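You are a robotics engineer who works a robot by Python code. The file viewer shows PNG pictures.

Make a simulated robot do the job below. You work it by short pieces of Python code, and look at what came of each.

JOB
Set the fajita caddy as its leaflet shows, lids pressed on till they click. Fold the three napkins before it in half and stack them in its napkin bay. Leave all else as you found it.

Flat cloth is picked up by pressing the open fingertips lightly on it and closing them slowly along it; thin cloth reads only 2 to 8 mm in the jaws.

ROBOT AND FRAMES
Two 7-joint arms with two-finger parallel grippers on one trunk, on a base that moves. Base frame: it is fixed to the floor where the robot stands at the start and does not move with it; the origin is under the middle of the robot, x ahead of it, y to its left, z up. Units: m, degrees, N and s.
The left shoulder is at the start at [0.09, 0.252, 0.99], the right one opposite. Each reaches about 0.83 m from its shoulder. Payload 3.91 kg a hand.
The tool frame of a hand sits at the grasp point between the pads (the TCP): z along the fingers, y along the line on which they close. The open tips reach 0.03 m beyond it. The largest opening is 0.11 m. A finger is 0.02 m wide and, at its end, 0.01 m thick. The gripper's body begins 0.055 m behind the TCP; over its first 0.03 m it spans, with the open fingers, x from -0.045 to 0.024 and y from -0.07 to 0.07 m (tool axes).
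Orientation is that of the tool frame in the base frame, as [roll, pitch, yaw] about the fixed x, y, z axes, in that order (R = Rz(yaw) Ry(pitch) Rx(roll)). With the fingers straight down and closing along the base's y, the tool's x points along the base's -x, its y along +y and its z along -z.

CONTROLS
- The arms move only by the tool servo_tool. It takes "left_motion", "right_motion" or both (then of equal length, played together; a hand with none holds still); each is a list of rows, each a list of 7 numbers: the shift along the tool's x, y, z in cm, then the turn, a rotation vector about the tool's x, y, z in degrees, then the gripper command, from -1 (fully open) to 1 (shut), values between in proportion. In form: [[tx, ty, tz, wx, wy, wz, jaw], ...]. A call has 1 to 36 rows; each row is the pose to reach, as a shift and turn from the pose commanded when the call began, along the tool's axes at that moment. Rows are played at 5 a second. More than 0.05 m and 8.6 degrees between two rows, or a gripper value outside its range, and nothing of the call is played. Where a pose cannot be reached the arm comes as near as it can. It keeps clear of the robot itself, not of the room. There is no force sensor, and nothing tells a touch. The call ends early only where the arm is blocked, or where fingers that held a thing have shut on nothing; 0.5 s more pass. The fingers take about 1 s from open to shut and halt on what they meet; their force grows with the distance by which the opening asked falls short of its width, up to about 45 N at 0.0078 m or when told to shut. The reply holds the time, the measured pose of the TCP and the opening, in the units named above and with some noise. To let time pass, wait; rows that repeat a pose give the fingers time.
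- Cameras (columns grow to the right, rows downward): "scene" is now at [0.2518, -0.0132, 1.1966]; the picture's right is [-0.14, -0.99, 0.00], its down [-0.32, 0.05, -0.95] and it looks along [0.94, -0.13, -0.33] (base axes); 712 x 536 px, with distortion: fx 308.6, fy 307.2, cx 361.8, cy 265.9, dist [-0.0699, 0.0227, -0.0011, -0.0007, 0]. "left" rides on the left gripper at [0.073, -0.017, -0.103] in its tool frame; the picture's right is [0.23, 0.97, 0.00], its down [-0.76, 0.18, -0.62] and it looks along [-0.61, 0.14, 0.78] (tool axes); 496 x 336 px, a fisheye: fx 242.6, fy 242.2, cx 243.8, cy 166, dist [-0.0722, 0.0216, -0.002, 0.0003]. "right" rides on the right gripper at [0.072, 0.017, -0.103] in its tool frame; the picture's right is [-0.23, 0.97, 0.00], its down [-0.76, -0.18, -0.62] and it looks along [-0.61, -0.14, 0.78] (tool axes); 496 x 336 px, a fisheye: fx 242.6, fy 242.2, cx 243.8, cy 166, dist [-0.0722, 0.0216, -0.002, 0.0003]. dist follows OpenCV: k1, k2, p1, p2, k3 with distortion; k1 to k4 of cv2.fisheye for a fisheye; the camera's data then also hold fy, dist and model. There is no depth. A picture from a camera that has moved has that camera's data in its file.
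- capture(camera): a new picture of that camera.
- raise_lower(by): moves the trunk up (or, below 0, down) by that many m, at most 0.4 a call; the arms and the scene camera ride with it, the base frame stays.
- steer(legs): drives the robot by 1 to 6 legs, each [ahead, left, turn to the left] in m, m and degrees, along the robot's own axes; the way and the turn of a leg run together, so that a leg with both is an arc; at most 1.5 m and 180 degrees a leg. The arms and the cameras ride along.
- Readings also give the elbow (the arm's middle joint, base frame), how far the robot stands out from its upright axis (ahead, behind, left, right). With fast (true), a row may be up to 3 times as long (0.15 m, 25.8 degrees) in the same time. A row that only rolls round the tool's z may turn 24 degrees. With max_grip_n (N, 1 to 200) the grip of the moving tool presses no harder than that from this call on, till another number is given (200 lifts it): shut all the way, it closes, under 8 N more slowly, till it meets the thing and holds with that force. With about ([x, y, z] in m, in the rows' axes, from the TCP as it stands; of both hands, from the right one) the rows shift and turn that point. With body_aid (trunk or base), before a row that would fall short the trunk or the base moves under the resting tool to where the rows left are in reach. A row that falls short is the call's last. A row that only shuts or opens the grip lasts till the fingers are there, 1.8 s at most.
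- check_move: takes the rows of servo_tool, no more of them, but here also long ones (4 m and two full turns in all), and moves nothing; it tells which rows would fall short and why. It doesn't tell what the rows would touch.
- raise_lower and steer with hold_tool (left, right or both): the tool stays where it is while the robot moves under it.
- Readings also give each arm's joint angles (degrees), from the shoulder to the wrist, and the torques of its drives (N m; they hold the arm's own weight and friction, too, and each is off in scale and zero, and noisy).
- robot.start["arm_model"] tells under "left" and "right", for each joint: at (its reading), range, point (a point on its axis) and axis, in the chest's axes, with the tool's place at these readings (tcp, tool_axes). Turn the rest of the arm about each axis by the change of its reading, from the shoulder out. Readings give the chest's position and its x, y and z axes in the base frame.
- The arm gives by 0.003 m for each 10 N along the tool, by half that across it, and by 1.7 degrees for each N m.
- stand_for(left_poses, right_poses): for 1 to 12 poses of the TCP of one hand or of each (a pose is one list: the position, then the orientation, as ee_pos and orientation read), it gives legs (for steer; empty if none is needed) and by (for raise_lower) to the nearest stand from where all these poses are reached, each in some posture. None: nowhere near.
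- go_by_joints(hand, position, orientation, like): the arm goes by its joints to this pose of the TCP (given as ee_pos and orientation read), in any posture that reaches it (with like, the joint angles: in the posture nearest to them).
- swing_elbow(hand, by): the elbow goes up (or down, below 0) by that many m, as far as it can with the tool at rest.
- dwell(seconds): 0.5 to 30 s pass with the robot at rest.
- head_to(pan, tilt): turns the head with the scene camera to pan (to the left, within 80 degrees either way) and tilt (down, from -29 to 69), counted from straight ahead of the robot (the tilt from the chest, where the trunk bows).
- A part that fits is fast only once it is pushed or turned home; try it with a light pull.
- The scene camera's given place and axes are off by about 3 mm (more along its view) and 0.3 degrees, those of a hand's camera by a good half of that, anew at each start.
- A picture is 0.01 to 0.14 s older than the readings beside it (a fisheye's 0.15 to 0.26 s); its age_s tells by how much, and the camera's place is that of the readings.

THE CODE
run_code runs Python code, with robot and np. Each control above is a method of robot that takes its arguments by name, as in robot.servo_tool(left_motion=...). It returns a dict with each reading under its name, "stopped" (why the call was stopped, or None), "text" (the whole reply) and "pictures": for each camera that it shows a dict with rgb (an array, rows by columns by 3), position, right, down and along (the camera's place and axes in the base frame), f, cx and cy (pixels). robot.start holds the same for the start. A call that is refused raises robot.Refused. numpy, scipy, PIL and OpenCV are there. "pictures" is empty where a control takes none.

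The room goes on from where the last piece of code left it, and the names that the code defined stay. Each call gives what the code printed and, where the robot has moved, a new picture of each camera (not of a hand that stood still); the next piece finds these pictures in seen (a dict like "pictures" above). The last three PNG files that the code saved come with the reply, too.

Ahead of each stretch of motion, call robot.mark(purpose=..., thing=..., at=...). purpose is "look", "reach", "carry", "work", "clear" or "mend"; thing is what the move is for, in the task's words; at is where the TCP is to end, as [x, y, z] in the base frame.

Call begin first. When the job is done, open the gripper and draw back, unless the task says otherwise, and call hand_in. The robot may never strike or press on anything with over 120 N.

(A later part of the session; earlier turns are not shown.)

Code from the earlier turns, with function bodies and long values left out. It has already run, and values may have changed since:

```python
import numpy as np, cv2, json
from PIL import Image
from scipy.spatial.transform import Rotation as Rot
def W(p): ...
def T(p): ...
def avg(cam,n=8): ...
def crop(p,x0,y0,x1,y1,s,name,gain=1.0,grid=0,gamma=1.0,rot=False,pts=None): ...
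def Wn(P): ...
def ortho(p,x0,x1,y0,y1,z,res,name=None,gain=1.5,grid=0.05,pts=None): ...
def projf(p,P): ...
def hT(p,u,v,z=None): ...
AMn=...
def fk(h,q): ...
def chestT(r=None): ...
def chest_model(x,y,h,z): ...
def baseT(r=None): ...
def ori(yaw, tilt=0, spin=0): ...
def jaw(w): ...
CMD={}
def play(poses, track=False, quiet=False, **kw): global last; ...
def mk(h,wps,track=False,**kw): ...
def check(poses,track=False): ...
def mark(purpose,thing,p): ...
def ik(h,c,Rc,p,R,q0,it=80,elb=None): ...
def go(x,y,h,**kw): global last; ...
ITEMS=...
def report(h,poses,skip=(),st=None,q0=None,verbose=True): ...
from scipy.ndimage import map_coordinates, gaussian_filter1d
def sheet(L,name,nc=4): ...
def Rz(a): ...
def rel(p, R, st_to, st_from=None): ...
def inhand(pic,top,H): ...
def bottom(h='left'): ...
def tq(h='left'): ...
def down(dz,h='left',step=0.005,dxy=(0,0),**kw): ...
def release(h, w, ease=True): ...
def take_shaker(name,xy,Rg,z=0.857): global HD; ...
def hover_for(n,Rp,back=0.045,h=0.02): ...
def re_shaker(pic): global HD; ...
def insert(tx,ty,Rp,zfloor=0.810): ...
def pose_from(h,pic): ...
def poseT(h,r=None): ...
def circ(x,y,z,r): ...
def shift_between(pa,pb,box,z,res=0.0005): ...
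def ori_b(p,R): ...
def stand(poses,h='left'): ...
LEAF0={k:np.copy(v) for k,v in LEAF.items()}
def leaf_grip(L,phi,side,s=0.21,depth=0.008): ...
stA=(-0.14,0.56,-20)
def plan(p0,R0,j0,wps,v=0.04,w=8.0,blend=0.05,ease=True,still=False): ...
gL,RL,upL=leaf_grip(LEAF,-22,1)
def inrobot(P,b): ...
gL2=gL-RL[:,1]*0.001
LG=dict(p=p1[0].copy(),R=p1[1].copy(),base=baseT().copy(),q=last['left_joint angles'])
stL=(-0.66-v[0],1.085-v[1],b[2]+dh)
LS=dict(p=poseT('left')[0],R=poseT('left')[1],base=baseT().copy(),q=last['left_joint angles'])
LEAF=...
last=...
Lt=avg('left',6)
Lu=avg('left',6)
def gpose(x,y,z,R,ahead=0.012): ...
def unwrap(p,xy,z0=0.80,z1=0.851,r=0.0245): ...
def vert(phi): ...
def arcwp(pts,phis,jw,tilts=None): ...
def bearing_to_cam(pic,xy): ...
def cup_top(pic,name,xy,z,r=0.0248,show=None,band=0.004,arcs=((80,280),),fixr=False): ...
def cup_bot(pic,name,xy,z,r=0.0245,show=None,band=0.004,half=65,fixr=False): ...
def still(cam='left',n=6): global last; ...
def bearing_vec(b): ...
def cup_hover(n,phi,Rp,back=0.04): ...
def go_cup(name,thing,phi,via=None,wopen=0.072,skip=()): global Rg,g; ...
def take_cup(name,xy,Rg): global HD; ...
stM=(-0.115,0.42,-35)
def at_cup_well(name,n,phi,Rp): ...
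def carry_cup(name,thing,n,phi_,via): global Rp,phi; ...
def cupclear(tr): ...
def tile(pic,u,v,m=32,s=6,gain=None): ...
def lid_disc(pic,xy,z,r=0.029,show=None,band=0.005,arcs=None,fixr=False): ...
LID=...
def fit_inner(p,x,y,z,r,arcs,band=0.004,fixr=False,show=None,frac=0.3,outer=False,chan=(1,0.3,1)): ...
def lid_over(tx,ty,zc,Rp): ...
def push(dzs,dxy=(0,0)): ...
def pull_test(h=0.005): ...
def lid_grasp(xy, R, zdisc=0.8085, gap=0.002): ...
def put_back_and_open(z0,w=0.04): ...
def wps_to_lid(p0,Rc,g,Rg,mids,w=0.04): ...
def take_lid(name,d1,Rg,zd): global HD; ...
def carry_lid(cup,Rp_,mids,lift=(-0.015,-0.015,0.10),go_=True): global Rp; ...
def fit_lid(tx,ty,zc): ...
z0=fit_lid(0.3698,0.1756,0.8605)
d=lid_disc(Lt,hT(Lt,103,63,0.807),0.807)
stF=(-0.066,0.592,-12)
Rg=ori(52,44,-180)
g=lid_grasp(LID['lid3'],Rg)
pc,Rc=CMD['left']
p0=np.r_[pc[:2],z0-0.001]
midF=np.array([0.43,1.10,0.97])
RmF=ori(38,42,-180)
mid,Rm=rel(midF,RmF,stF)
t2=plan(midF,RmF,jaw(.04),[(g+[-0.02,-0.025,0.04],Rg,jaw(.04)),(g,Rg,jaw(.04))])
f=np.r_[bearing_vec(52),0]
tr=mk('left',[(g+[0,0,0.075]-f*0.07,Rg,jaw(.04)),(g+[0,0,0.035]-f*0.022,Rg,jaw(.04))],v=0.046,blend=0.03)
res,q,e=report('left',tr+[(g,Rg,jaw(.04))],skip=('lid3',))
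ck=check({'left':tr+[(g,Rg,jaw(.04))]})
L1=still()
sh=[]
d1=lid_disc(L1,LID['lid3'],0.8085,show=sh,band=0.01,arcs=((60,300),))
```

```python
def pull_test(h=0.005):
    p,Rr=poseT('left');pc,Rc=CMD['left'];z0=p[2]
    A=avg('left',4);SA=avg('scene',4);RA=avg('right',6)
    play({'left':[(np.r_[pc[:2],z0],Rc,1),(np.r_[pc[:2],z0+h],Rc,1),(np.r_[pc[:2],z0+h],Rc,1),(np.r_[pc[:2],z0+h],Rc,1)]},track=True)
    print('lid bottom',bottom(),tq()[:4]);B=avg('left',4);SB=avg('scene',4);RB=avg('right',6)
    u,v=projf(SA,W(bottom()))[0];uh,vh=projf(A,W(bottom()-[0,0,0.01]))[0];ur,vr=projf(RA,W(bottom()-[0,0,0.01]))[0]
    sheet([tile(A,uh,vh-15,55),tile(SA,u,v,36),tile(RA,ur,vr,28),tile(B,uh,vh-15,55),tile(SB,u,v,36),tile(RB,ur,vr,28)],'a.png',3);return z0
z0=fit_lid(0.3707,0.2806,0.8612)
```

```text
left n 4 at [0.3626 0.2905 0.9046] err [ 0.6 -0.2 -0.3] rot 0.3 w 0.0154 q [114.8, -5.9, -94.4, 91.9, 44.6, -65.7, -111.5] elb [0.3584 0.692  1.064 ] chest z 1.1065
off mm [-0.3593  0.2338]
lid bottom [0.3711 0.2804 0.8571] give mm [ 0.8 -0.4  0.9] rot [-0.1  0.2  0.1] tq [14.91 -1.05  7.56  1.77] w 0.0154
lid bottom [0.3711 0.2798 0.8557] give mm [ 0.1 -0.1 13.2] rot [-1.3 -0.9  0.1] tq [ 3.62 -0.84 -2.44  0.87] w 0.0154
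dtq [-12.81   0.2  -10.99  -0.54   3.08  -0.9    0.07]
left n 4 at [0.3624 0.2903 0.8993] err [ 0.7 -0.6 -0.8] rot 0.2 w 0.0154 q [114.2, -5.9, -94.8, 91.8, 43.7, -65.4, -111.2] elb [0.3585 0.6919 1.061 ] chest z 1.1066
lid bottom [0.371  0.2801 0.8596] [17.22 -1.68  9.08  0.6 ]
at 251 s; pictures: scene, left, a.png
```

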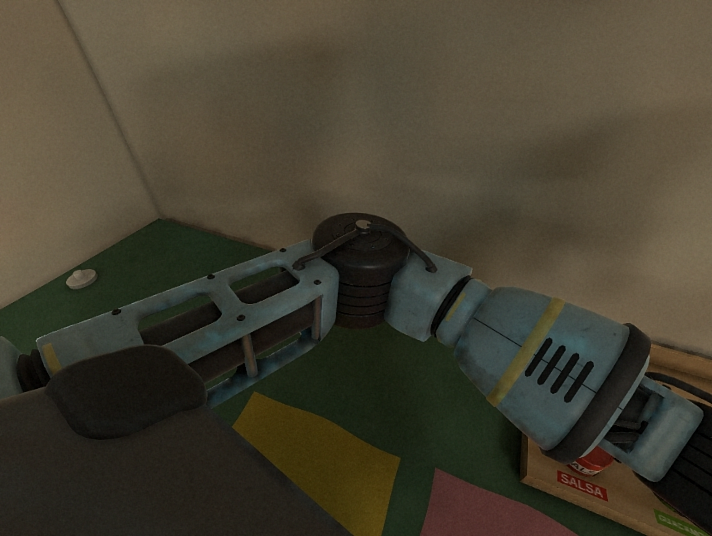

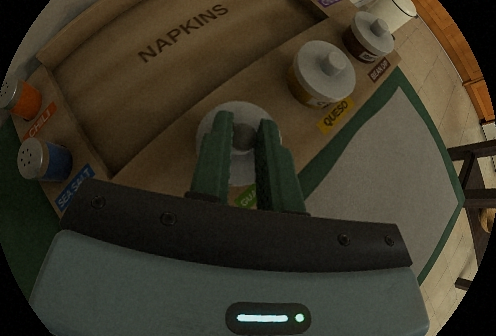

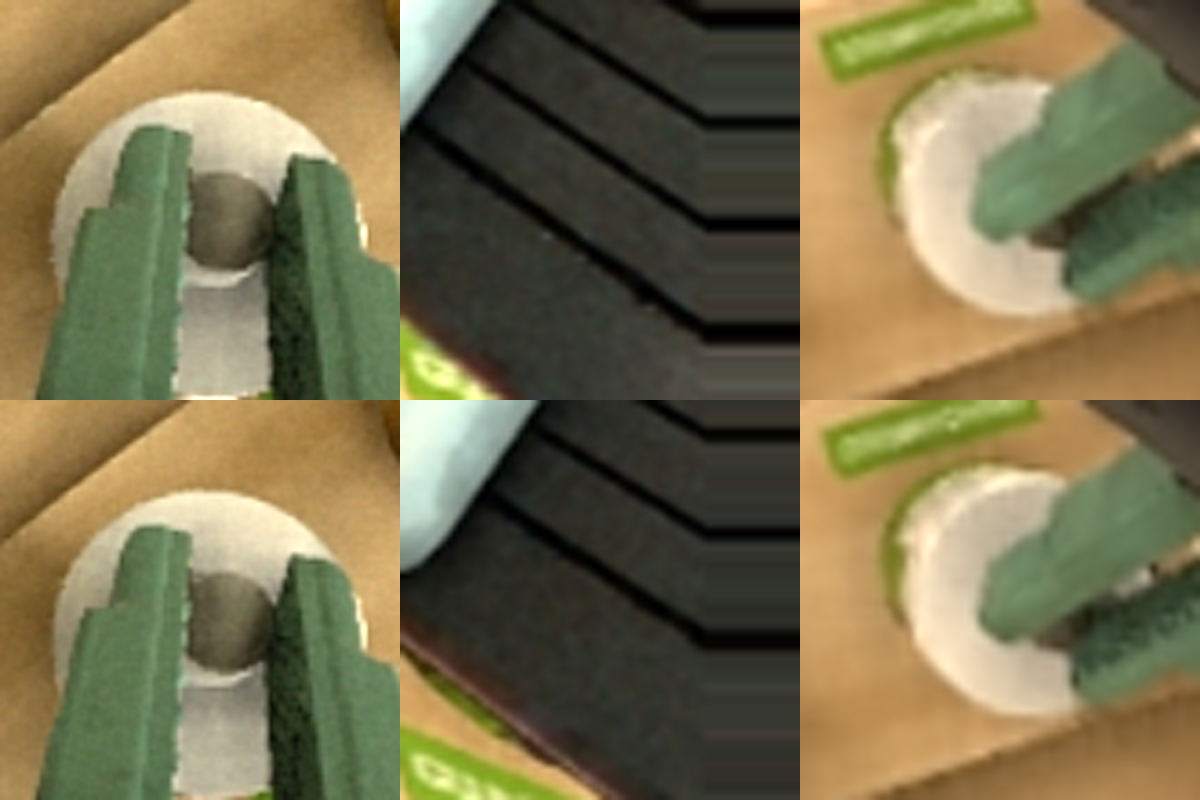

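```python
im=np.array(Image.open('a.png')).astype(float);A_=im[0:400,800:1200];B_=im[400:800,800:1200]
def prof(I,ang,c):
    r=np.arange(90,200,1.0);out=[]
    for a in np.radians(np.arange(ang-12,ang+13,3)):
        out.append([map_coordinates(I[...,k],[c[1]+r*np.sin(a),c[0]+r*np.cos(a)],order=1) for k in range(3)])
    return r,np.mean(out,0)
import matplotlib;matplotlib.use('Agg');import matplotlib.pyplot as plt
fig,ax=plt.subplots(1,2,figsize=(13,4))
for a_,ang in zip(ax,(205,225)):
    for I,c,st_ in ((A_,(222,198),'-'),(B_,(228,195),'--')):
        r,pf=prof(I,ang,c);a_.plot(r,pf[0],'r'+st_);a_.plot(r,pf[2],'b'+st_)
    a_.grid()
fig.savefig('b.png')
```

```text
Traceback (most recent call last):
  File "code97", line 8, in <module>
    import matplotlib;matplotlib.use('Agg');import matplotlib.pyplot as plt
    ^^^^^^^^^^^^^^^^^
ModuleNotFoundError: No module named 'matplotlib'
at 251 s; pictures: none, as the robot has not moved
```

```python
for ang in (195,210,225):
    for nm,I,c in (('before',A_,(222,198)),('pulled',B_,(228,195))):
        r,pf=prof(I,ang,c);gR=gaussian_filter1d(pf[0],2,order=1);gB=gaussian_filter1d(pf[2],2,order=1)
        i=gB.argmin();j=i+gR[i:].argmax();print(ang,nm,'white->green',r[i],'green->deck',r[j],'band',r[j]-r[i])
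```

```text
195 before white->green 127.0 green->deck 155.0 band 28.0
195 pulled white->green 126.0 green->deck 157.0 band 31.0
210 before white->green 146.0 green->deck 158.0 band 12.0
210 pulled white->green 145.0 green->deck 159.0 band 14.0
225 before white->green 146.0 green->deck 157.0 band 11.0
225 pulled white->green 145.0 green->deck 158.0 band 13.0
at 251 s; pictures: none, as the robot has not moved
```

```python
RA=avg('right',10);bA=bottom()
pc,Rc=CMD['left'];play({'left':[(pc+[0,0,0.006],Rc,1)]*3},track=True)
RB=avg('right',10);bB=bottom();print(bA,bB,tq())
def side(pic,b,name=None):
    # the cup's wall unrolled from 30 mm under the lid's skirt up to it
    return unwrap(pic,b[:2],b[2]-0.04,b[2]+0.01,0.0255)
ur,vr=projf(RA,W(bA-[0,0,0.01]))[0]
sheet([tile(RA,ur,vr,28),tile(RB,ur,vr,28)],'a.png')
im=np.array(Image.open('a.png')).astype(float);A2=im[:,:400];B2=im[:,400:]
for ang in (195,210,225):
    for nm,I in (('4mm',A2),('10mm',B2)):
        r,pf=prof(I,ang,(228,195));gR=gaussian_filter1d(pf[0],2,order=1);gB=gaussian_filter1d(pf[2],2,order=1)
        i=gB.argmin();j=i+gR[i:].argmax();print(ang,nm,'white->green',r[i],'green->deck',r[j],'band',r[j]-r[i])
```

```text
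left n 3 at [0.3623 0.2904 0.9052] err [ 0.5 -0.5 -0.9] rot 0.2 w 0.0154 q [114.7, -5.9, -94.3, 92.1, 44.3, -65.8, -111.4] elb [0.3588 0.6928 1.0641] chest z 1.1066
[0.371  0.2801 0.8596] [0.3709 0.2802 0.8655] [17.31 -2.01  8.59  1.12 -0.66  0.12 -0.17]
195 4mm white->green 131.0 green->deck 158.0 band 27.0
195 10mm white->green 121.0 green->deck 156.0 band 35.0
210 4mm white->green 145.0 green->deck 160.0 band 15.0
210 10mm white->green 137.0 green->deck 159.0 band 22.0
225 4mm white->green 143.0 green->deck 157.0 band 14.0
225 10mm white->green 136.0 green->deck 157.0 band 21.0
at 252 s; pictures: scene, left, a.png
```

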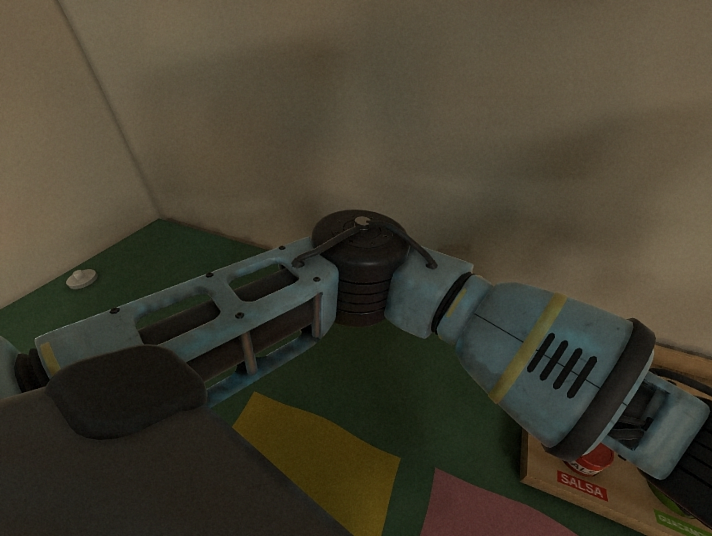

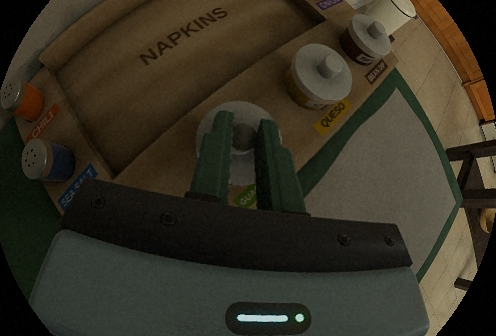

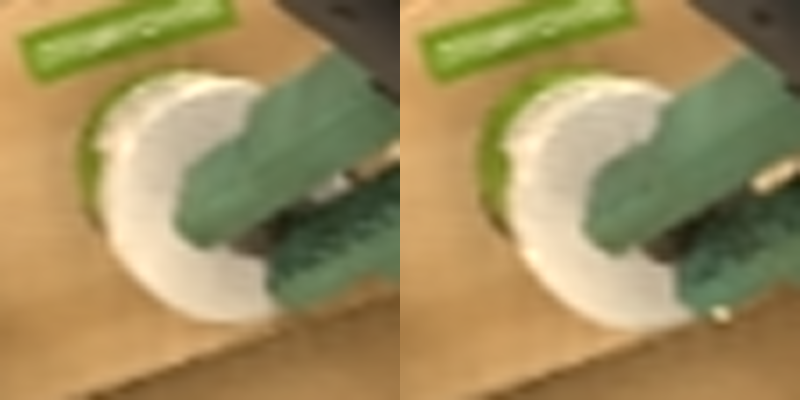

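```python
ITEMS['green'][2:]=[0.029,0.881]
def put_back_and_open(z0,w=0.04):
    pc,Rc=CMD['left'];p0=np.r_[pc[:2],z0-0.0015]
    play({'left':[((p0+pc)/2,Rc,1),(p0,Rc,1),(p0,Rc,1),(p0,Rc,jaw(w))]},track=True,quiet=True);print(poseT('left')[0],z0,last['left_gripper_width'])
Rg=ori(60,26,-180);g=lid_grasp(LID['lid4'],Rg);pc,Rc=CMD['left'];p0=np.r_[pc[:2],z0-0.0015]
tr=wps_to_lid(p0,Rc,g,Rg,[(np.array([0.44,0.50,0.98]),ori(-32,38,-180),jaw(.04)),(np.array([0.50,0.85,0.97]),ori(5,32,-180),jaw(.04)),(np.array([0.42,1.18,0.95]),ori(42,28,-180),jaw(.04))])
res,q,e=report('left',tr+[(g,Rg,jaw(.04))],skip=('lid4','green'));ck=check({'left':tr+[(g,Rg,jaw(.04))]},True);print(ck,len(tr))
assert ck.startswith('every') and res['item'][0]>0.012 and res['wall'][0]>0.015
mark('work','lid',p0);put_back_and_open(z0)
mark('reach','lid',g);play({'left':tr},track=True)
L1=still();sh=[]
d1=lid_disc(L1,LID['lid4'],0.8085,show=sh,band=0.01);print(d1)
sheet(sh,'b.png')
```

```text
{'leafH': (0.735, 25), 'leafA': (0.399, 25), 'wall': (0.038, 28), 'item': (0.056, 0, 'yellow')} ikerr 0.0001 q [ 123.  107. -108.   68.   78.  -55. -141.] elb [0.052 1.157 1.084]
every row is in reach 28
[0.3623 0.2913 0.8934] 0.895056215738846 0.0404
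left n 28 at [0.3347 1.3745 0.8755] err [ 1.2 -0.7 -1.3] rot 0.3 w 0.0404 q [123.1, 112.0, -100.2, 76.5, 73.7, -62.3, -138.4] elb [0.0241 1.1551 1.086 ] chest z 1.1069
(array([0.3486, 1.3952, 0.8085]), 0.029031377215488492, 0.18)
at 260 s; pictures: scene, left, b.png
```

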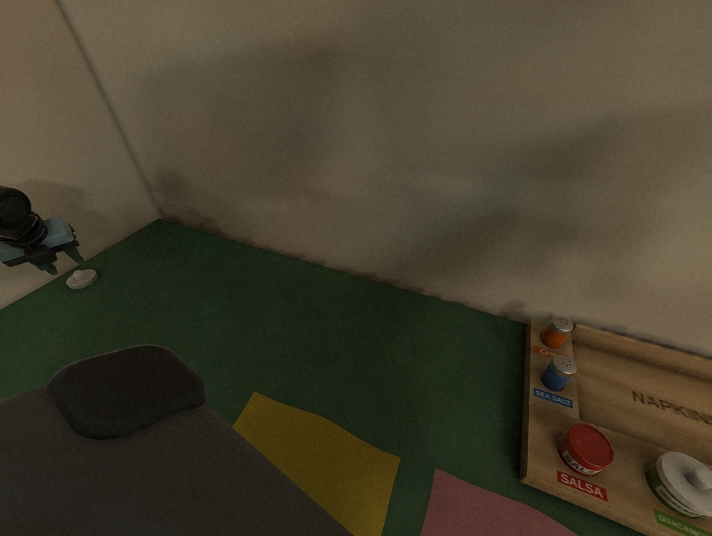

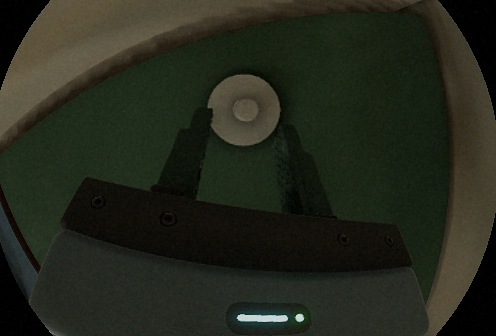

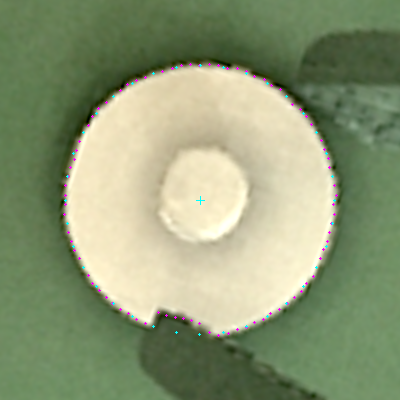

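```python
print(baseT(), chestT())
print(poseT('left'))
print(d1)
print(ITEMS)
```

```text
[ -0.0711   0.5899 -12.1   ] (array([-0.0169,  0.5798,  1.1069]), array([[ 0.8471,  0.2081,  0.4889],
       [-0.1803,  0.9781, -0.1041],
       [-0.4999,  0.    ,  0.8661]]))
(array([0.3346, 1.3744, 0.8755]), array([[ 0.452 ,  0.8648,  0.2187],
       [ 0.7795, -0.5022,  0.3745],
       [ 0.4337,  0.0011, -0.9011]]))
(array([0.3486, 1.3952, 0.8085]), 0.029031377215488492, 0.18)
{'black': [0.554, 0.042, 0.017, 0.883], 'lid4': [np.float64(0.3461589785217861), np.float64(1.3981364707921295), 0.029, 0.825], 'purple': [0.47, 0.04, 0.017, 0.883], 'orange': [0.557, 0.414, 0.017, 0.883], 'blue': [0.4745, 0.4115, 0.017, 0.883], 'red': [0.373, 0.3825, 0.026, 0.861], 'brown': [0.37, 0.071, 0.029, 0.882], 'yellow': [0.3705, 0.175, 0.029, 0.881], 'green': [0.371, 0.2785, 0.029, 0.881]}
at 260 s; pictures: none, as the robot has not moved
```

```python
L2=take_lid('lid4',d1,Rg,0.809);print(last['left_gripper_width'])
```

```text
left n 3 at [0.3468 1.3917 0.8427] err [-0.2  0.3  0.3] rot 0.3 w 0.0158 q [122.8, 107.2, -107.3, 68.5, 77.5, -54.8, -139.8] elb [0.0514 1.1569 1.0839] chest z 1.1069
(array([0.3487, 1.396 , 0.809 ]), 0.02902237581042675, 0.11) z by radius 0.8096670664502441
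[0.3487 1.3961 0.8093] {'top': array([-0.0104, -0.0006,  0.032 ]), 'H': 0.009}
0.0158
at 261 s; pictures: scene, left, b.png, a.png
```

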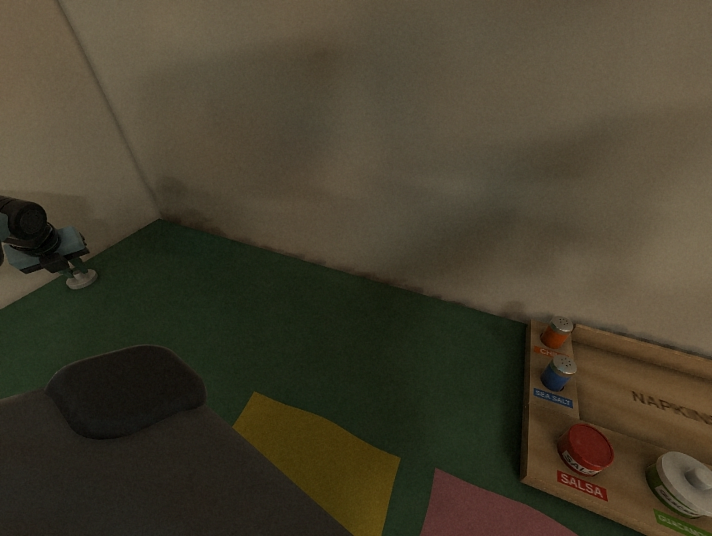

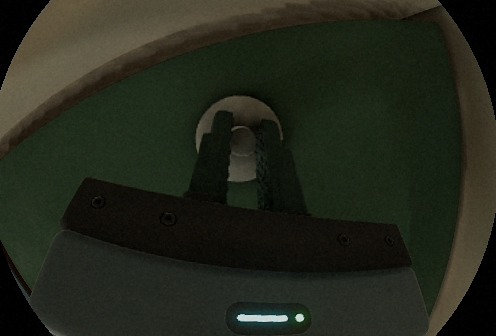

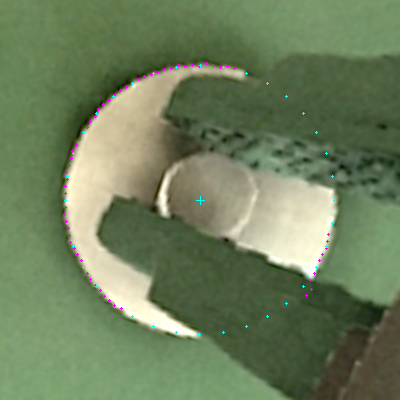

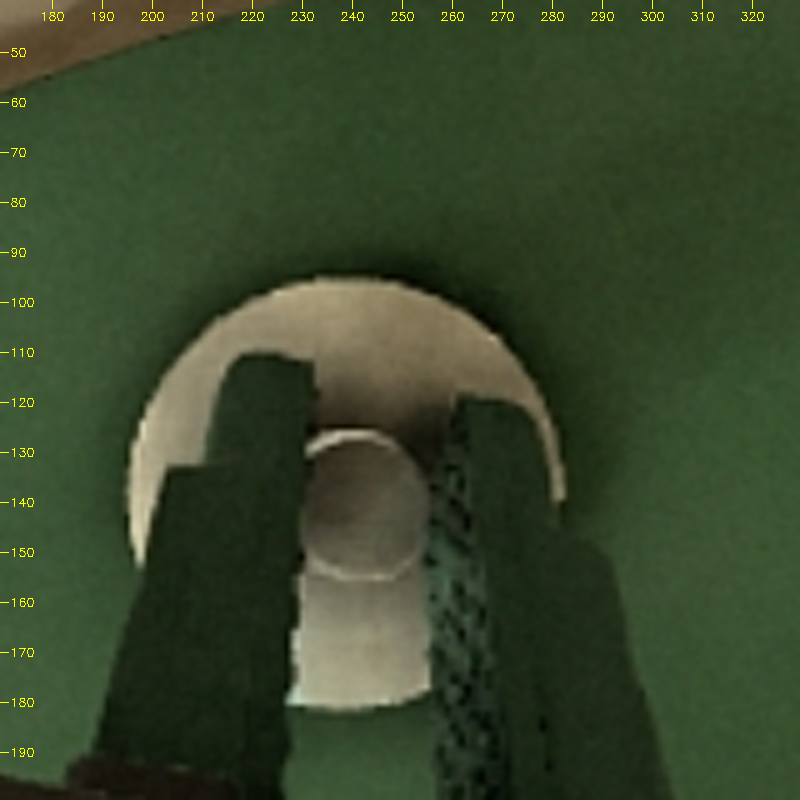

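```python
L3_,c1,c2=carry_lid('red',ori(-45,26,-180),[(np.array([0.42,1.15,0.95]),ori(40,26,-180),1),(np.array([0.48,0.80,0.975]),ori(0,26,-180),1),(np.array([0.41,0.54,0.975]),ori(-35,26,-180),1)],lift=(-0.015,-0.03,0.08))
```

```text
{'leafH': (0.748, 2), 'leafA': (0.41, 2), 'wall': (0.05, 0), 'item': (0.058, 26, 'green')} ikerr 0.0001 q [ 118.    4.  -91.  100.   64.  -77. -114.] elb [0.377 0.746 1.084]
every row is in reach (np.float64(0.023700000000000165), 'red')
left n 26 at [0.3361 0.4176 0.9253] err [-0.9 -0.3 -1.8] rot 0.5 w 0.0158 q [120.0, 7.4, -89.8, 110.9, 65.6, -81.8, -107.5] elb [0.3822 0.7658 1.0959] chest z 1.1061
(array([0.3724, 0.3834, 0.8607]), 0.02558567091887002, 0.1)
(array([0.3724, 0.3833, 0.8607]), 0.0255, 0.1)
at 267 s; pictures: scene, left, b.png, a.png
```

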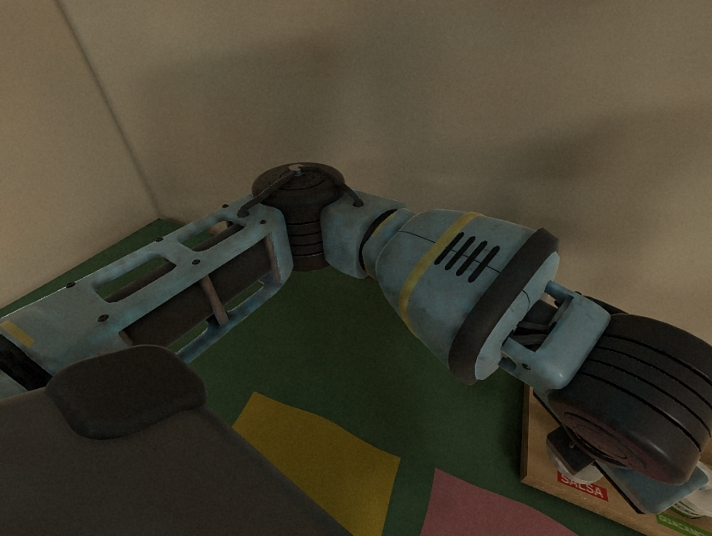

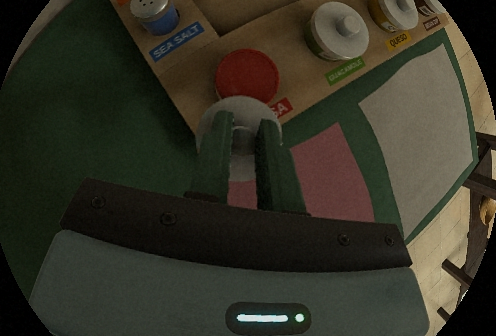

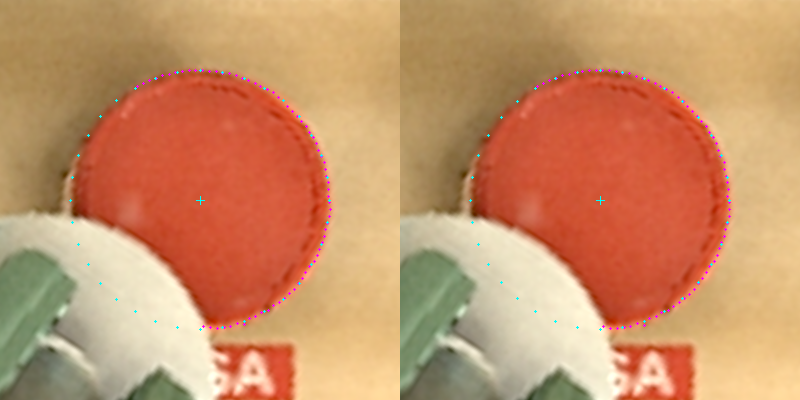

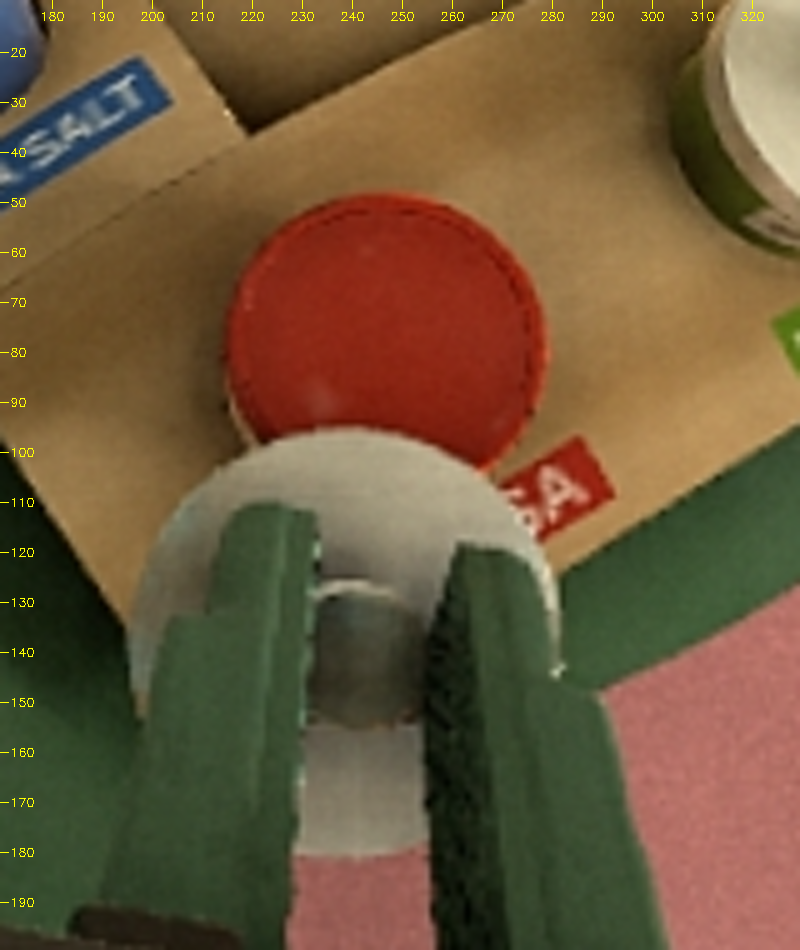

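```python
z0=fit_lid(0.3724,0.3833,0.8607)
```

```text
left n 4 at [0.3685 0.3864 0.9071] err [-0.2  0.2  0. ] rot 0.4 w 0.0158 q [118.2, 4.0, -91.3, 100.5, 63.9, -77.8, -113.9] elb [0.3772 0.7467 1.0842] chest z 1.1061
off mm [-0.0111 -0.1436]
lid bottom [0.3726 0.3835 0.8573] give mm [-0.   0.5  1.6] rot [-0.2 -0.3 -0.3] tq [14.68 -0.68  6.87  0.83] w 0.0158
lid bottom [0.3728 0.3832 0.8559] give mm [-0.3  0.6 14.1] rot [-0.8 -1.  -0.2] tq [ 4.42 -0.97 -1.67  0.99] w 0.0158
dtq [-11.75  -0.69  -9.91  -0.09   2.08  -0.37   0.01]
left n 4 at [0.369  0.3861 0.9025] err [ 0.4  0.  -0.7] rot 0.4 w 0.0158 q [117.6, 4.0, -91.5, 100.4, 63.3, -77.5, -114.0] elb [0.3772 0.7467 1.0811] chest z 1.1058
lid bottom [0.3729 0.3831 0.8602] [17.64 -1.22  8.6   0.64]
at 272 s; pictures: scene, left, a.png
```

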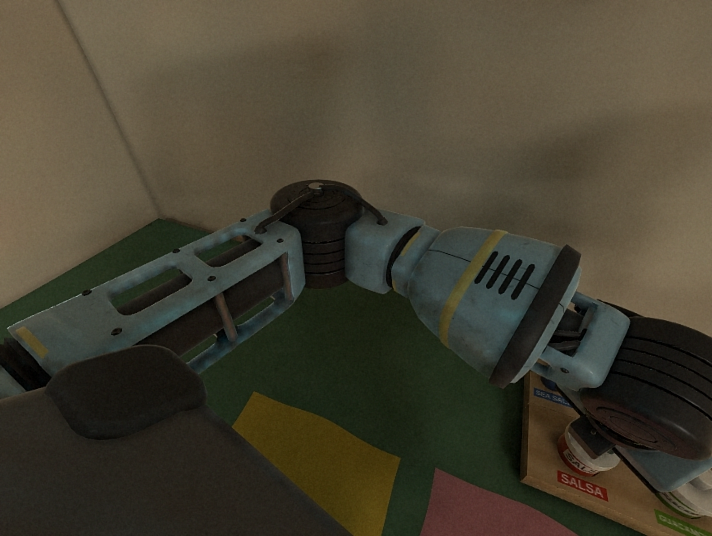

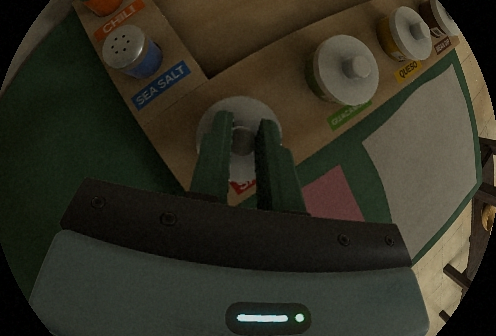

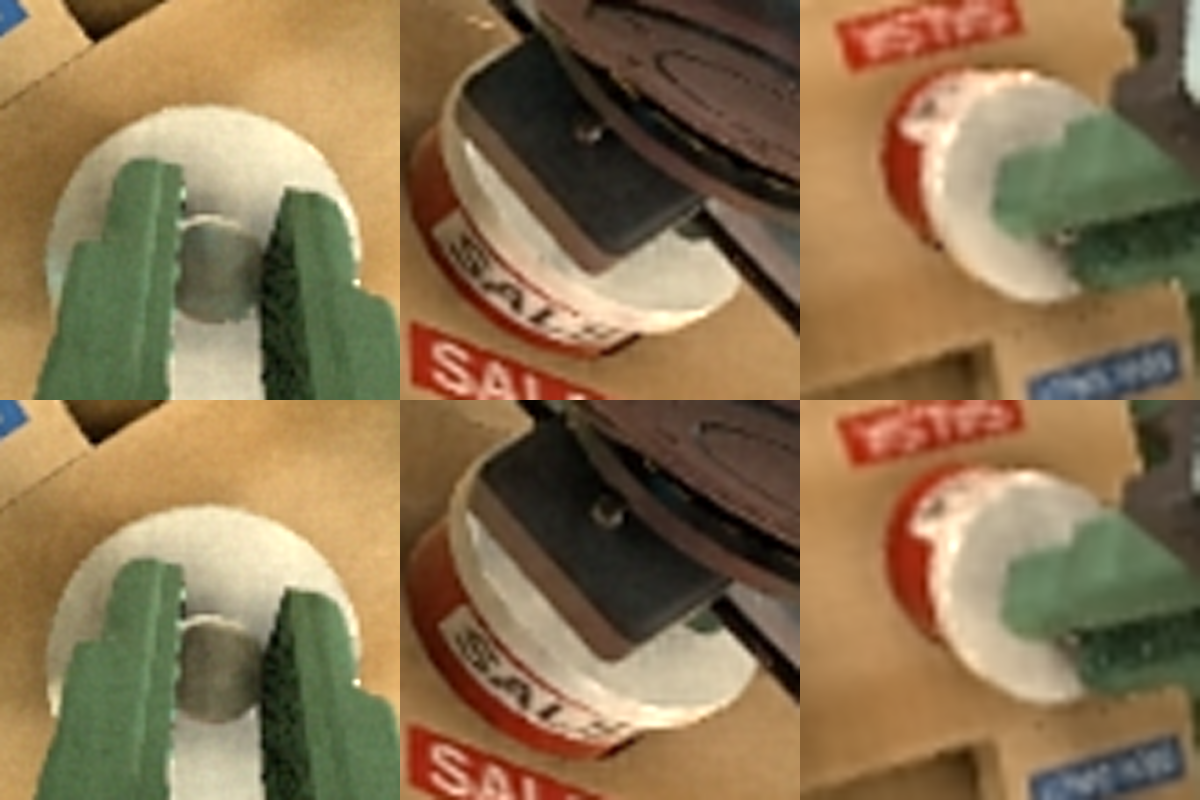

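```python
mark('clear','lid',CMD['left'][0]);put_back_and_open(z0);ITEMS['red']=[0.3728,0.3832,0.029,0.881]
print(LS,LG,LEAF0,LEAF,stA,stF,stM,stL,gL2,RL,upL)
```

```text
[0.3691 0.3863 0.8969] 0.8981701130502564 0.0398
{'p': array([-0.6703,  1.0829,  1.0506]), 'R': array([[-0.9263, -0.0208,  0.3762],
       [-0.2067,  0.8629, -0.4612],
       [-0.315 , -0.505 , -0.8036]]), 'base': array([-0.4929,  0.3877, 31.5   ]), 'q': [42.3, 106.0, -62.6, 63.8, 147.4, -92.0, -73.1]} {'p': array([0.3094, 1.1273, 1.0508]), 'R': array([[-0.7284,  0.6721, -0.133 ],
       [ 0.6067,  0.5425, -0.5811],
       [-0.3184, -0.504 , -0.8029]]), 'base': array([ -0.1355,   0.5645, -21.1   ]), 'q': [40.7, 107.0, -62.0, 64.6, 148.9, -91.3, -73.6]} {'o': array([0.328, 0.874, 0.8  ]), 's': array([-0.6205,  0.7842,  0.    ]), 'n': array([0.7842, 0.6205, 0.    ]), 'w': array(0.4215), 'lean': array(0.1485), 'h': array(0.2575)} {'o': array([-0.4603,  0.9379,  0.8   ]), 's': array([-1.,  0.,  0.]), 'n': array([0., 1., 0.]), 'w': 0.4215, 'lean': 0.1485, 'h': 0.2575} (-0.14, 0.56, -20) (-0.066, 0.592, -12) (-0.115, 0.42, -35) (np.float64(-0.49393490024447906), np.float64(0.3858806529258203), np.float64(30.547114507022222)) [0.3103 1.1278 1.0511] [[-0.7221  0.6793 -0.1308]
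 [ 0.611   0.5375 -0.5812]
 [-0.3245 -0.4996 -0.8032]] [0.3918 0.31   0.8663]
at 273 s; pictures: scene, left
```

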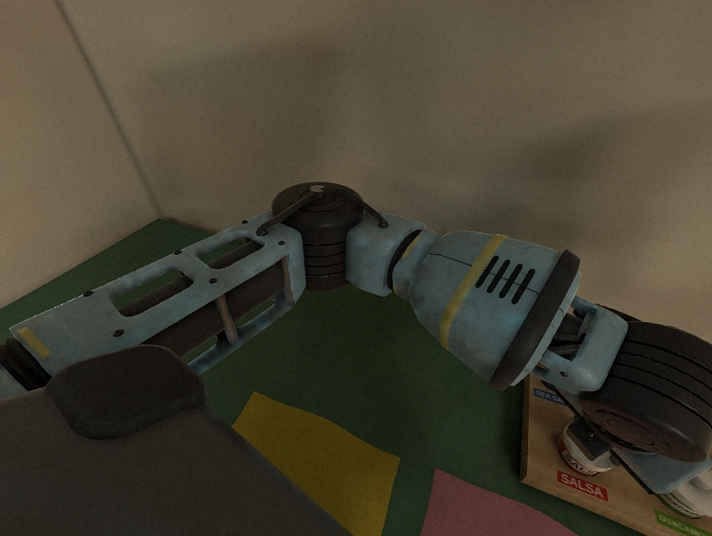

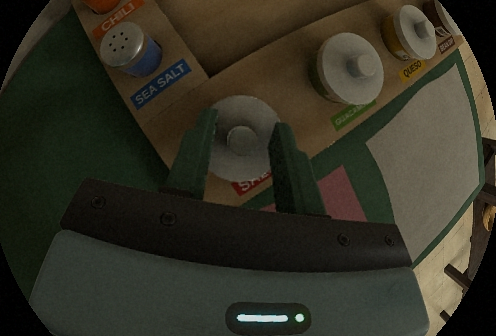

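```python
for h in ('left','right'): print(h,AMn[h]['rng'].tolist(),last[h+'_joint angles'],poseT(h))
PR0=avg('right',8);PL0=avg('left',8);PS0=avg('scene',8)
crop(PR0,0,0,496,336,2,'a.png',1.8)
ortho(PR0,-0.02,0.66,-0.05,0.95,0.80,0.001,'b.png',1.8)
ortho(PL0,-0.02,0.66,-0.05,0.65,0.80,0.001,'c.png',1.8)
print({k:v for k,v in last.items() if k not in('pictures','text')})
```

```text
left [[-66.0, 170.0], [-23.0, 147.0], [-147.0, 147.0], [2.0, 144.0], [-164.0, 164.0], [-115.0, 115.0], [-172.0, 172.0]] [117.2, 3.8, -91.9, 100.1, 63.1, -77.4, -114.1] (array([0.3691, 0.3863, 0.8969]), array([[ 0.6311, -0.7104,  0.3115],
       [-0.6407, -0.7038, -0.307 ],
       [ 0.4373, -0.0059, -0.8993]]))
right [[-66.0, 170.0], [-23.0, 147.0], [-147.0, 147.0], [2.0, 144.0], [-164.0, 164.0], [-115.0, 115.0], [-172.0, 172.0]] [8.1, 132.7, 36.6, 99.2, 129.7, -90.2, 30.5] (array([0.306 , 0.1578, 1.1399]), array([[-0.9803,  0.1976, -0.    ],
       [ 0.1976,  0.9803,  0.0007],
       [ 0.0001,  0.0007, -1.    ]]))
{'stopped': None, 'time_s': 272.6, 'left_ee_pos': [1.0735, -1.1765, 0.8971], 'left_orientation': [-179.6, -25.9, -106.5], 'left_gripper_width': 0.0398, 'left_joint angles': [117.2, 3.8, -91.9, 100.1, 63.1, -77.4, -114.1], 'left_joint torques': [16.97, -1.69, 8.43, 0.67, -0.28, -0.06, -0.15], 'left_elbow': [1.392, -1.0109, 1.078], 'right_ee_pos': [0.8437, -1.2332, 1.1388], 'right_orientation': [179.9, 0.0, 107.6], 'right_gripper_width': 0.11, 'right_joint angles': [8.1, 132.7, 36.6, 99.2, 129.7, -90.2, 30.5], 'right_joint torques': [10.6, 8.35, 7.15, -4.19, -0.03, -0.08, 0.01], 'right_elbow': [0.63, -1.011, 1.3078], "left joints allow a turn about the tool's z of": [60.0, -280.0], 'trunk travel left (down, up)': [-0.361, 0.154], 'robot x, y, heading': [1.0385, -0.6938, -73.1], 'stands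 out': [0.52, 0.3, 0.32, 0.57], 'chest position': [1.0563, -0.7464, 1.1058], 'chest axes': [[0.2529, -0.8278, -0.5009], [0.9564, 0.2922, 0.0], [0.1463, -0.479, 0.8655]], 'head pan, tilt': [35.0, 40.0]}
at 273 s; pictures: a.png, b.png, c.png
```

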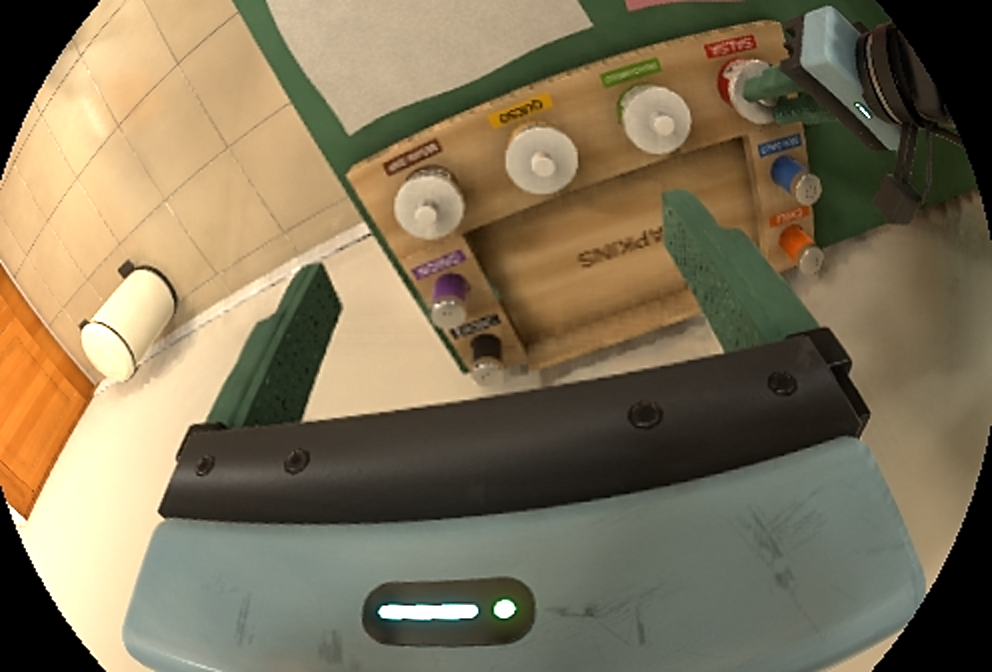

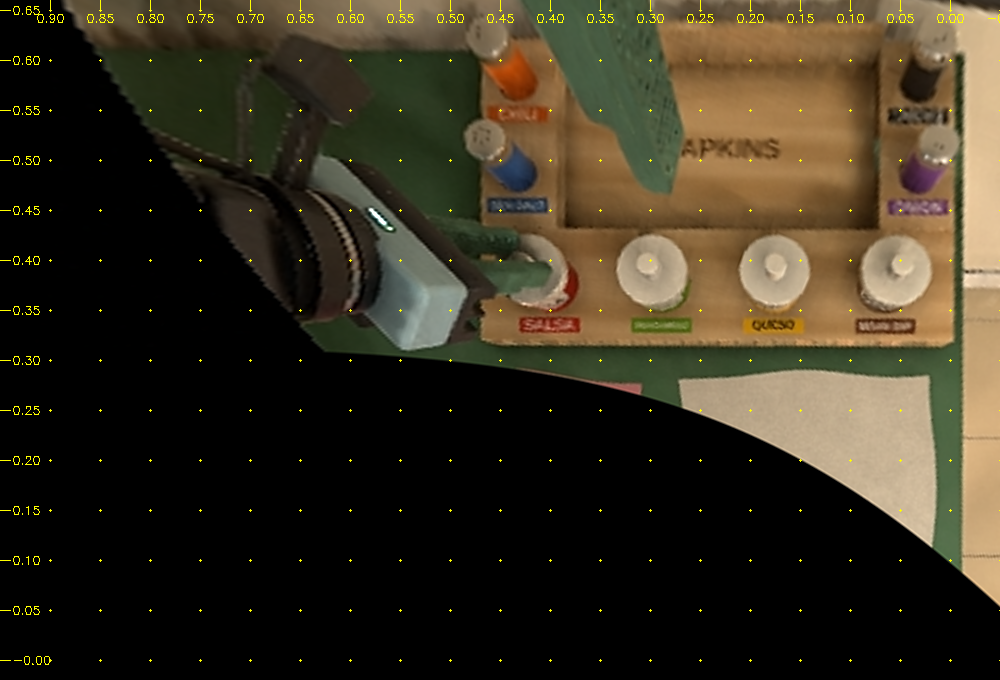

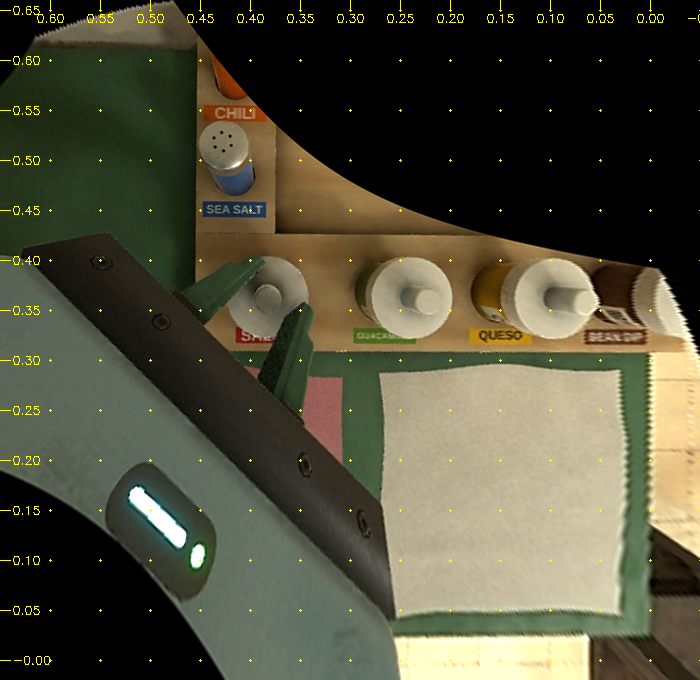

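```python
ortho(PR0,0.30,0.66,-0.02,0.48,0.8265,0.0005,'a.png',1.8,grid=0.02)
crop(PR0,160,0,440,200,4,'b.png',1.8,10)
print(T(PR0['position']))
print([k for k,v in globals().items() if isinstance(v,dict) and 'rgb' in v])
```

```text
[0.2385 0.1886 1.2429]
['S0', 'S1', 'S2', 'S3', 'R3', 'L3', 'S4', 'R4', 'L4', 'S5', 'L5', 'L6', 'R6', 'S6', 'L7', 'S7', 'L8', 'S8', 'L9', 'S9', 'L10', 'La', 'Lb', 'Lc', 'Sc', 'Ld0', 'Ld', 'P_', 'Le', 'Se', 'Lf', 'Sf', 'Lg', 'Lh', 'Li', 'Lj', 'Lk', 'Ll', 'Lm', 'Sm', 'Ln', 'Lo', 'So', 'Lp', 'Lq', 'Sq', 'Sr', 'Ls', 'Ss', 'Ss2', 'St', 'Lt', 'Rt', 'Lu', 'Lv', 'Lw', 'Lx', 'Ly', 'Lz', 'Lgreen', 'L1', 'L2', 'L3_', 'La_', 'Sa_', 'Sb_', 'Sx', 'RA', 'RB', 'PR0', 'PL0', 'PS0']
at 273 s; pictures: a.png, b.png
```

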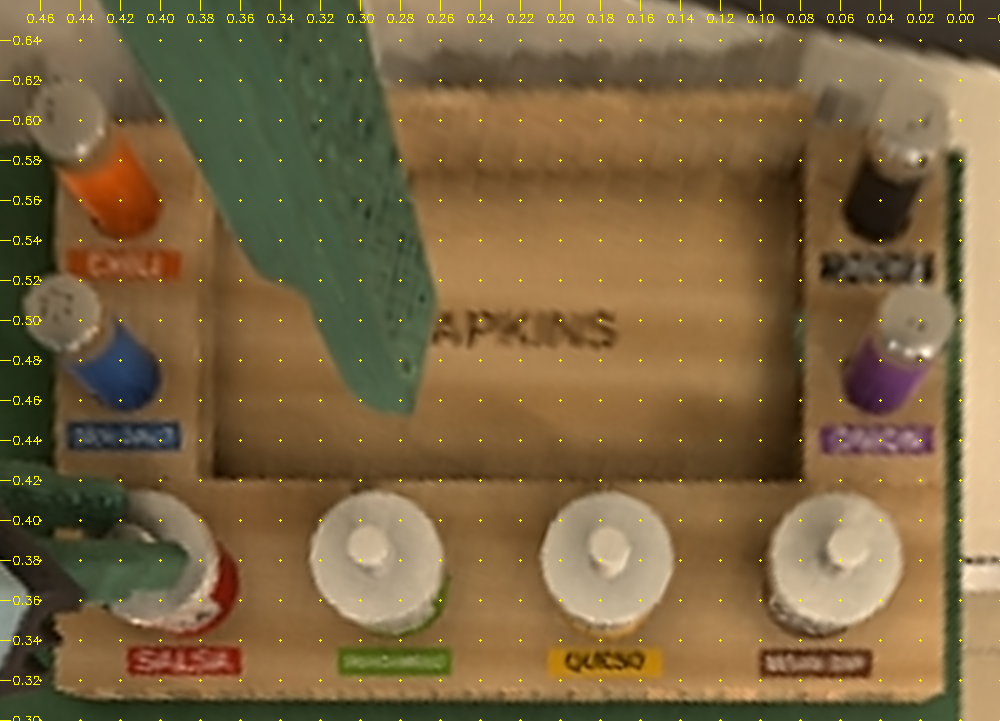

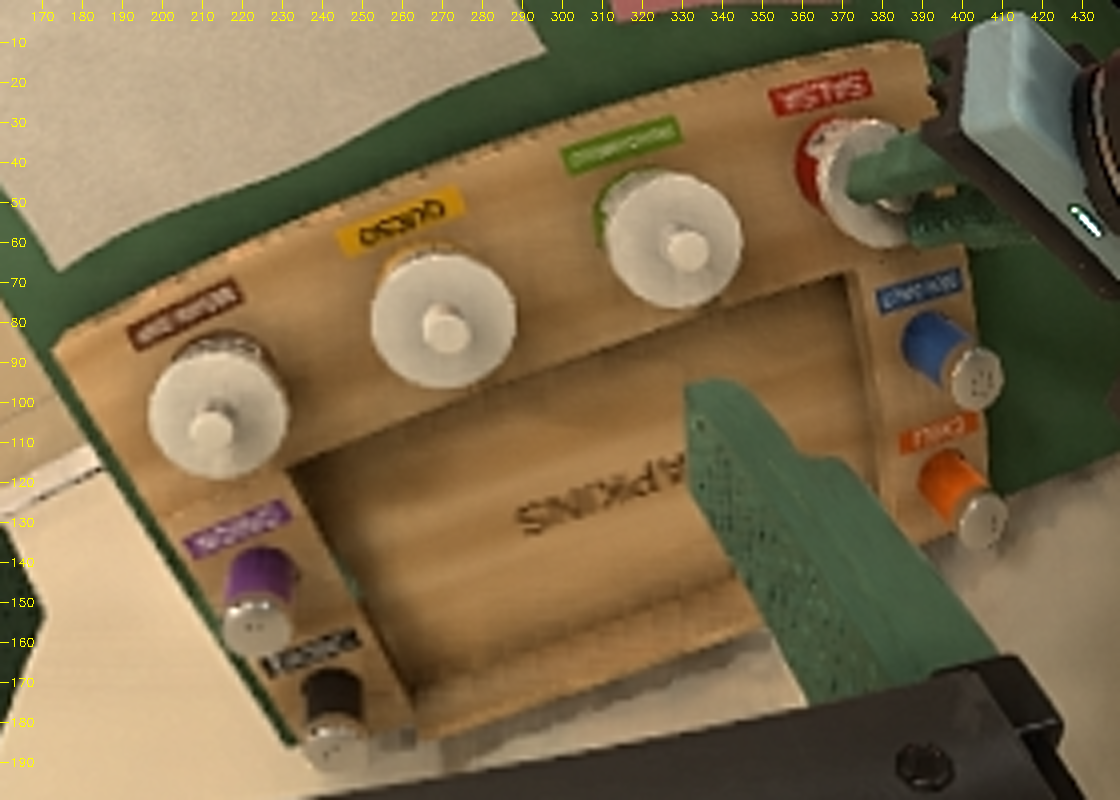

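```python
BAY=dict(x0=0.421,x1=0.589,y0=0.078,y1=0.381,zf=0.806)
ql=np.array(last['left_joint angles']);print(fk('left',ql)[0],fk('left',ql)[1].round(2))
for sg in ([1,1,-1,1,-1,1,-1],[1,1,1,1,1,1,1]):
    t,Rq,pts,_=fk('right',ql*sg);print(sg,t,Rq.round(2))
t,Rq,pts,_=fk('left',ql);print(np.linalg.norm(np.diff(pts,axis=0),axis=1),np.linalg.norm(t-pts[5]))
MIR=np.array([1,1,-1,1,-1,1,-1])
def two(c,zt,half=0.095,rot=0,tilt=0,lean=0):
    # both hands: fingertips at c +- half along the fold line, at height zt; tilt: fingers lean toward +X; lean: wrists outward
    out={}
    for h,s in (('left',1),('right',-1)):
        R=Rz(rot)@Rot.from_euler('y',-tilt,degrees=True).as_matrix()@Rot.from_euler('x',-s*lean,degrees=True).as_matrix()@vert(90*s)
        tip=np.r_[c[:2],zt]+Rz(rot)@[0,s*half,0]
        out[h]=(tip-0.03*R[:,2],R)
    return out
print(two([0.165,0.15],0.80,tilt=10,lean=10))
def multi(h,st,p,R,n=40):
    c,Rc=chest_model(*st);rs=np.random.RandomState(0);o=[]
    for i in range(n):
        q0=rs.uniform(AMn[h]['rng'][:,0],AMn[h]['rng'][:,1]);q,e,pts=ik(h,c,Rc,p,R,q0)
        if e<1e-3:o.append((q.round(),pts[3].round(2)))
    return o
for nm,cc in (('white',[0.167,0.145]),('pink',[0.165,0.44]),('yellow',[0.165,0.73]),('bayN',[0.445,0.229]),('bayF',[0.57,0.229])):
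    P=two(cc,0.80 if nm!='bayF' else 0.93)
    o=robot.stand_for(left_poses=[ori_b(*P['left'])],right_poses=[ori_b(*P['right'])]);print(nm,o)
```

```text
[ 0.465  -0.1093  0.0282] [[ 0.43 -0.47  0.77]
 [-0.5  -0.84 -0.24]
 [ 0.75 -0.28 -0.59]]
[1, 1, -1, 1, -1, 1, -1] [ 0.4192 -0.6641  0.0048] [[ 0.36 -0.57  0.74]
 [-0.59 -0.75 -0.29]
 [ 0.72 -0.33 -0.61]]
[1, 1, 1, 1, 1, 1, 1] [0.4649 0.1092 0.0282] [[ 0.43  0.47  0.77]
 [ 0.5  -0.83  0.24]
 [ 0.75  0.28 -0.59]]
[0.07   0.0998 0.2349 0.1028 0.2089 0.055 ] 0.18997693060693607
{'left': (array([0.1599, 0.2502, 0.8291]), array([[ 0.0302,  0.9848,  0.171 ],
       [ 0.9848, -0.    , -0.1736],
       [-0.171 ,  0.1736, -0.9698]])), 'right': (array([0.1599, 0.0498, 0.8291]), array([[ 0.0302, -0.9848,  0.171 ],
       [-0.9848, -0.    ,  0.1736],
       [-0.171 , -0.1736, -0.9698]]))}
white {'stopped': None, 'text': 'legs: [[0.0, -0.15, 0.0]]\nby: 0.0', 'legs': [[0.0, -0.15, 0.0]], 'by': 0.0, 'pictures': {}}
pink {'stopped': None, 'text': 'legs: []\nby: 0.1', 'legs': [], 'by': 0.1, 'pictures': {}}
yellow {'stopped': None, 'text': 'legs: [[-0.15, 0.0, 0.0]]\nby: 0.1', 'legs': [[-0.15, 0.0, 0.0]], 'by': 0.1, 'pictures': {}}
bayN {'stopped': None, 'text': 'legs: [[0.075, -0.225, 0.0], [0.0, 0.0, 15.0]]\nby: 0.0', 'legs': [[0.075, -0.225, 0.0], [0.0, 0.0, 15.0]], 'by': 0.0, 'pictures': {}}
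bayF {'stopped': None, 'text': 'legs: None\nby: None', 'legs': None, 'by': None, 'pictures': {}}
at 273 s; pictures: scene
```

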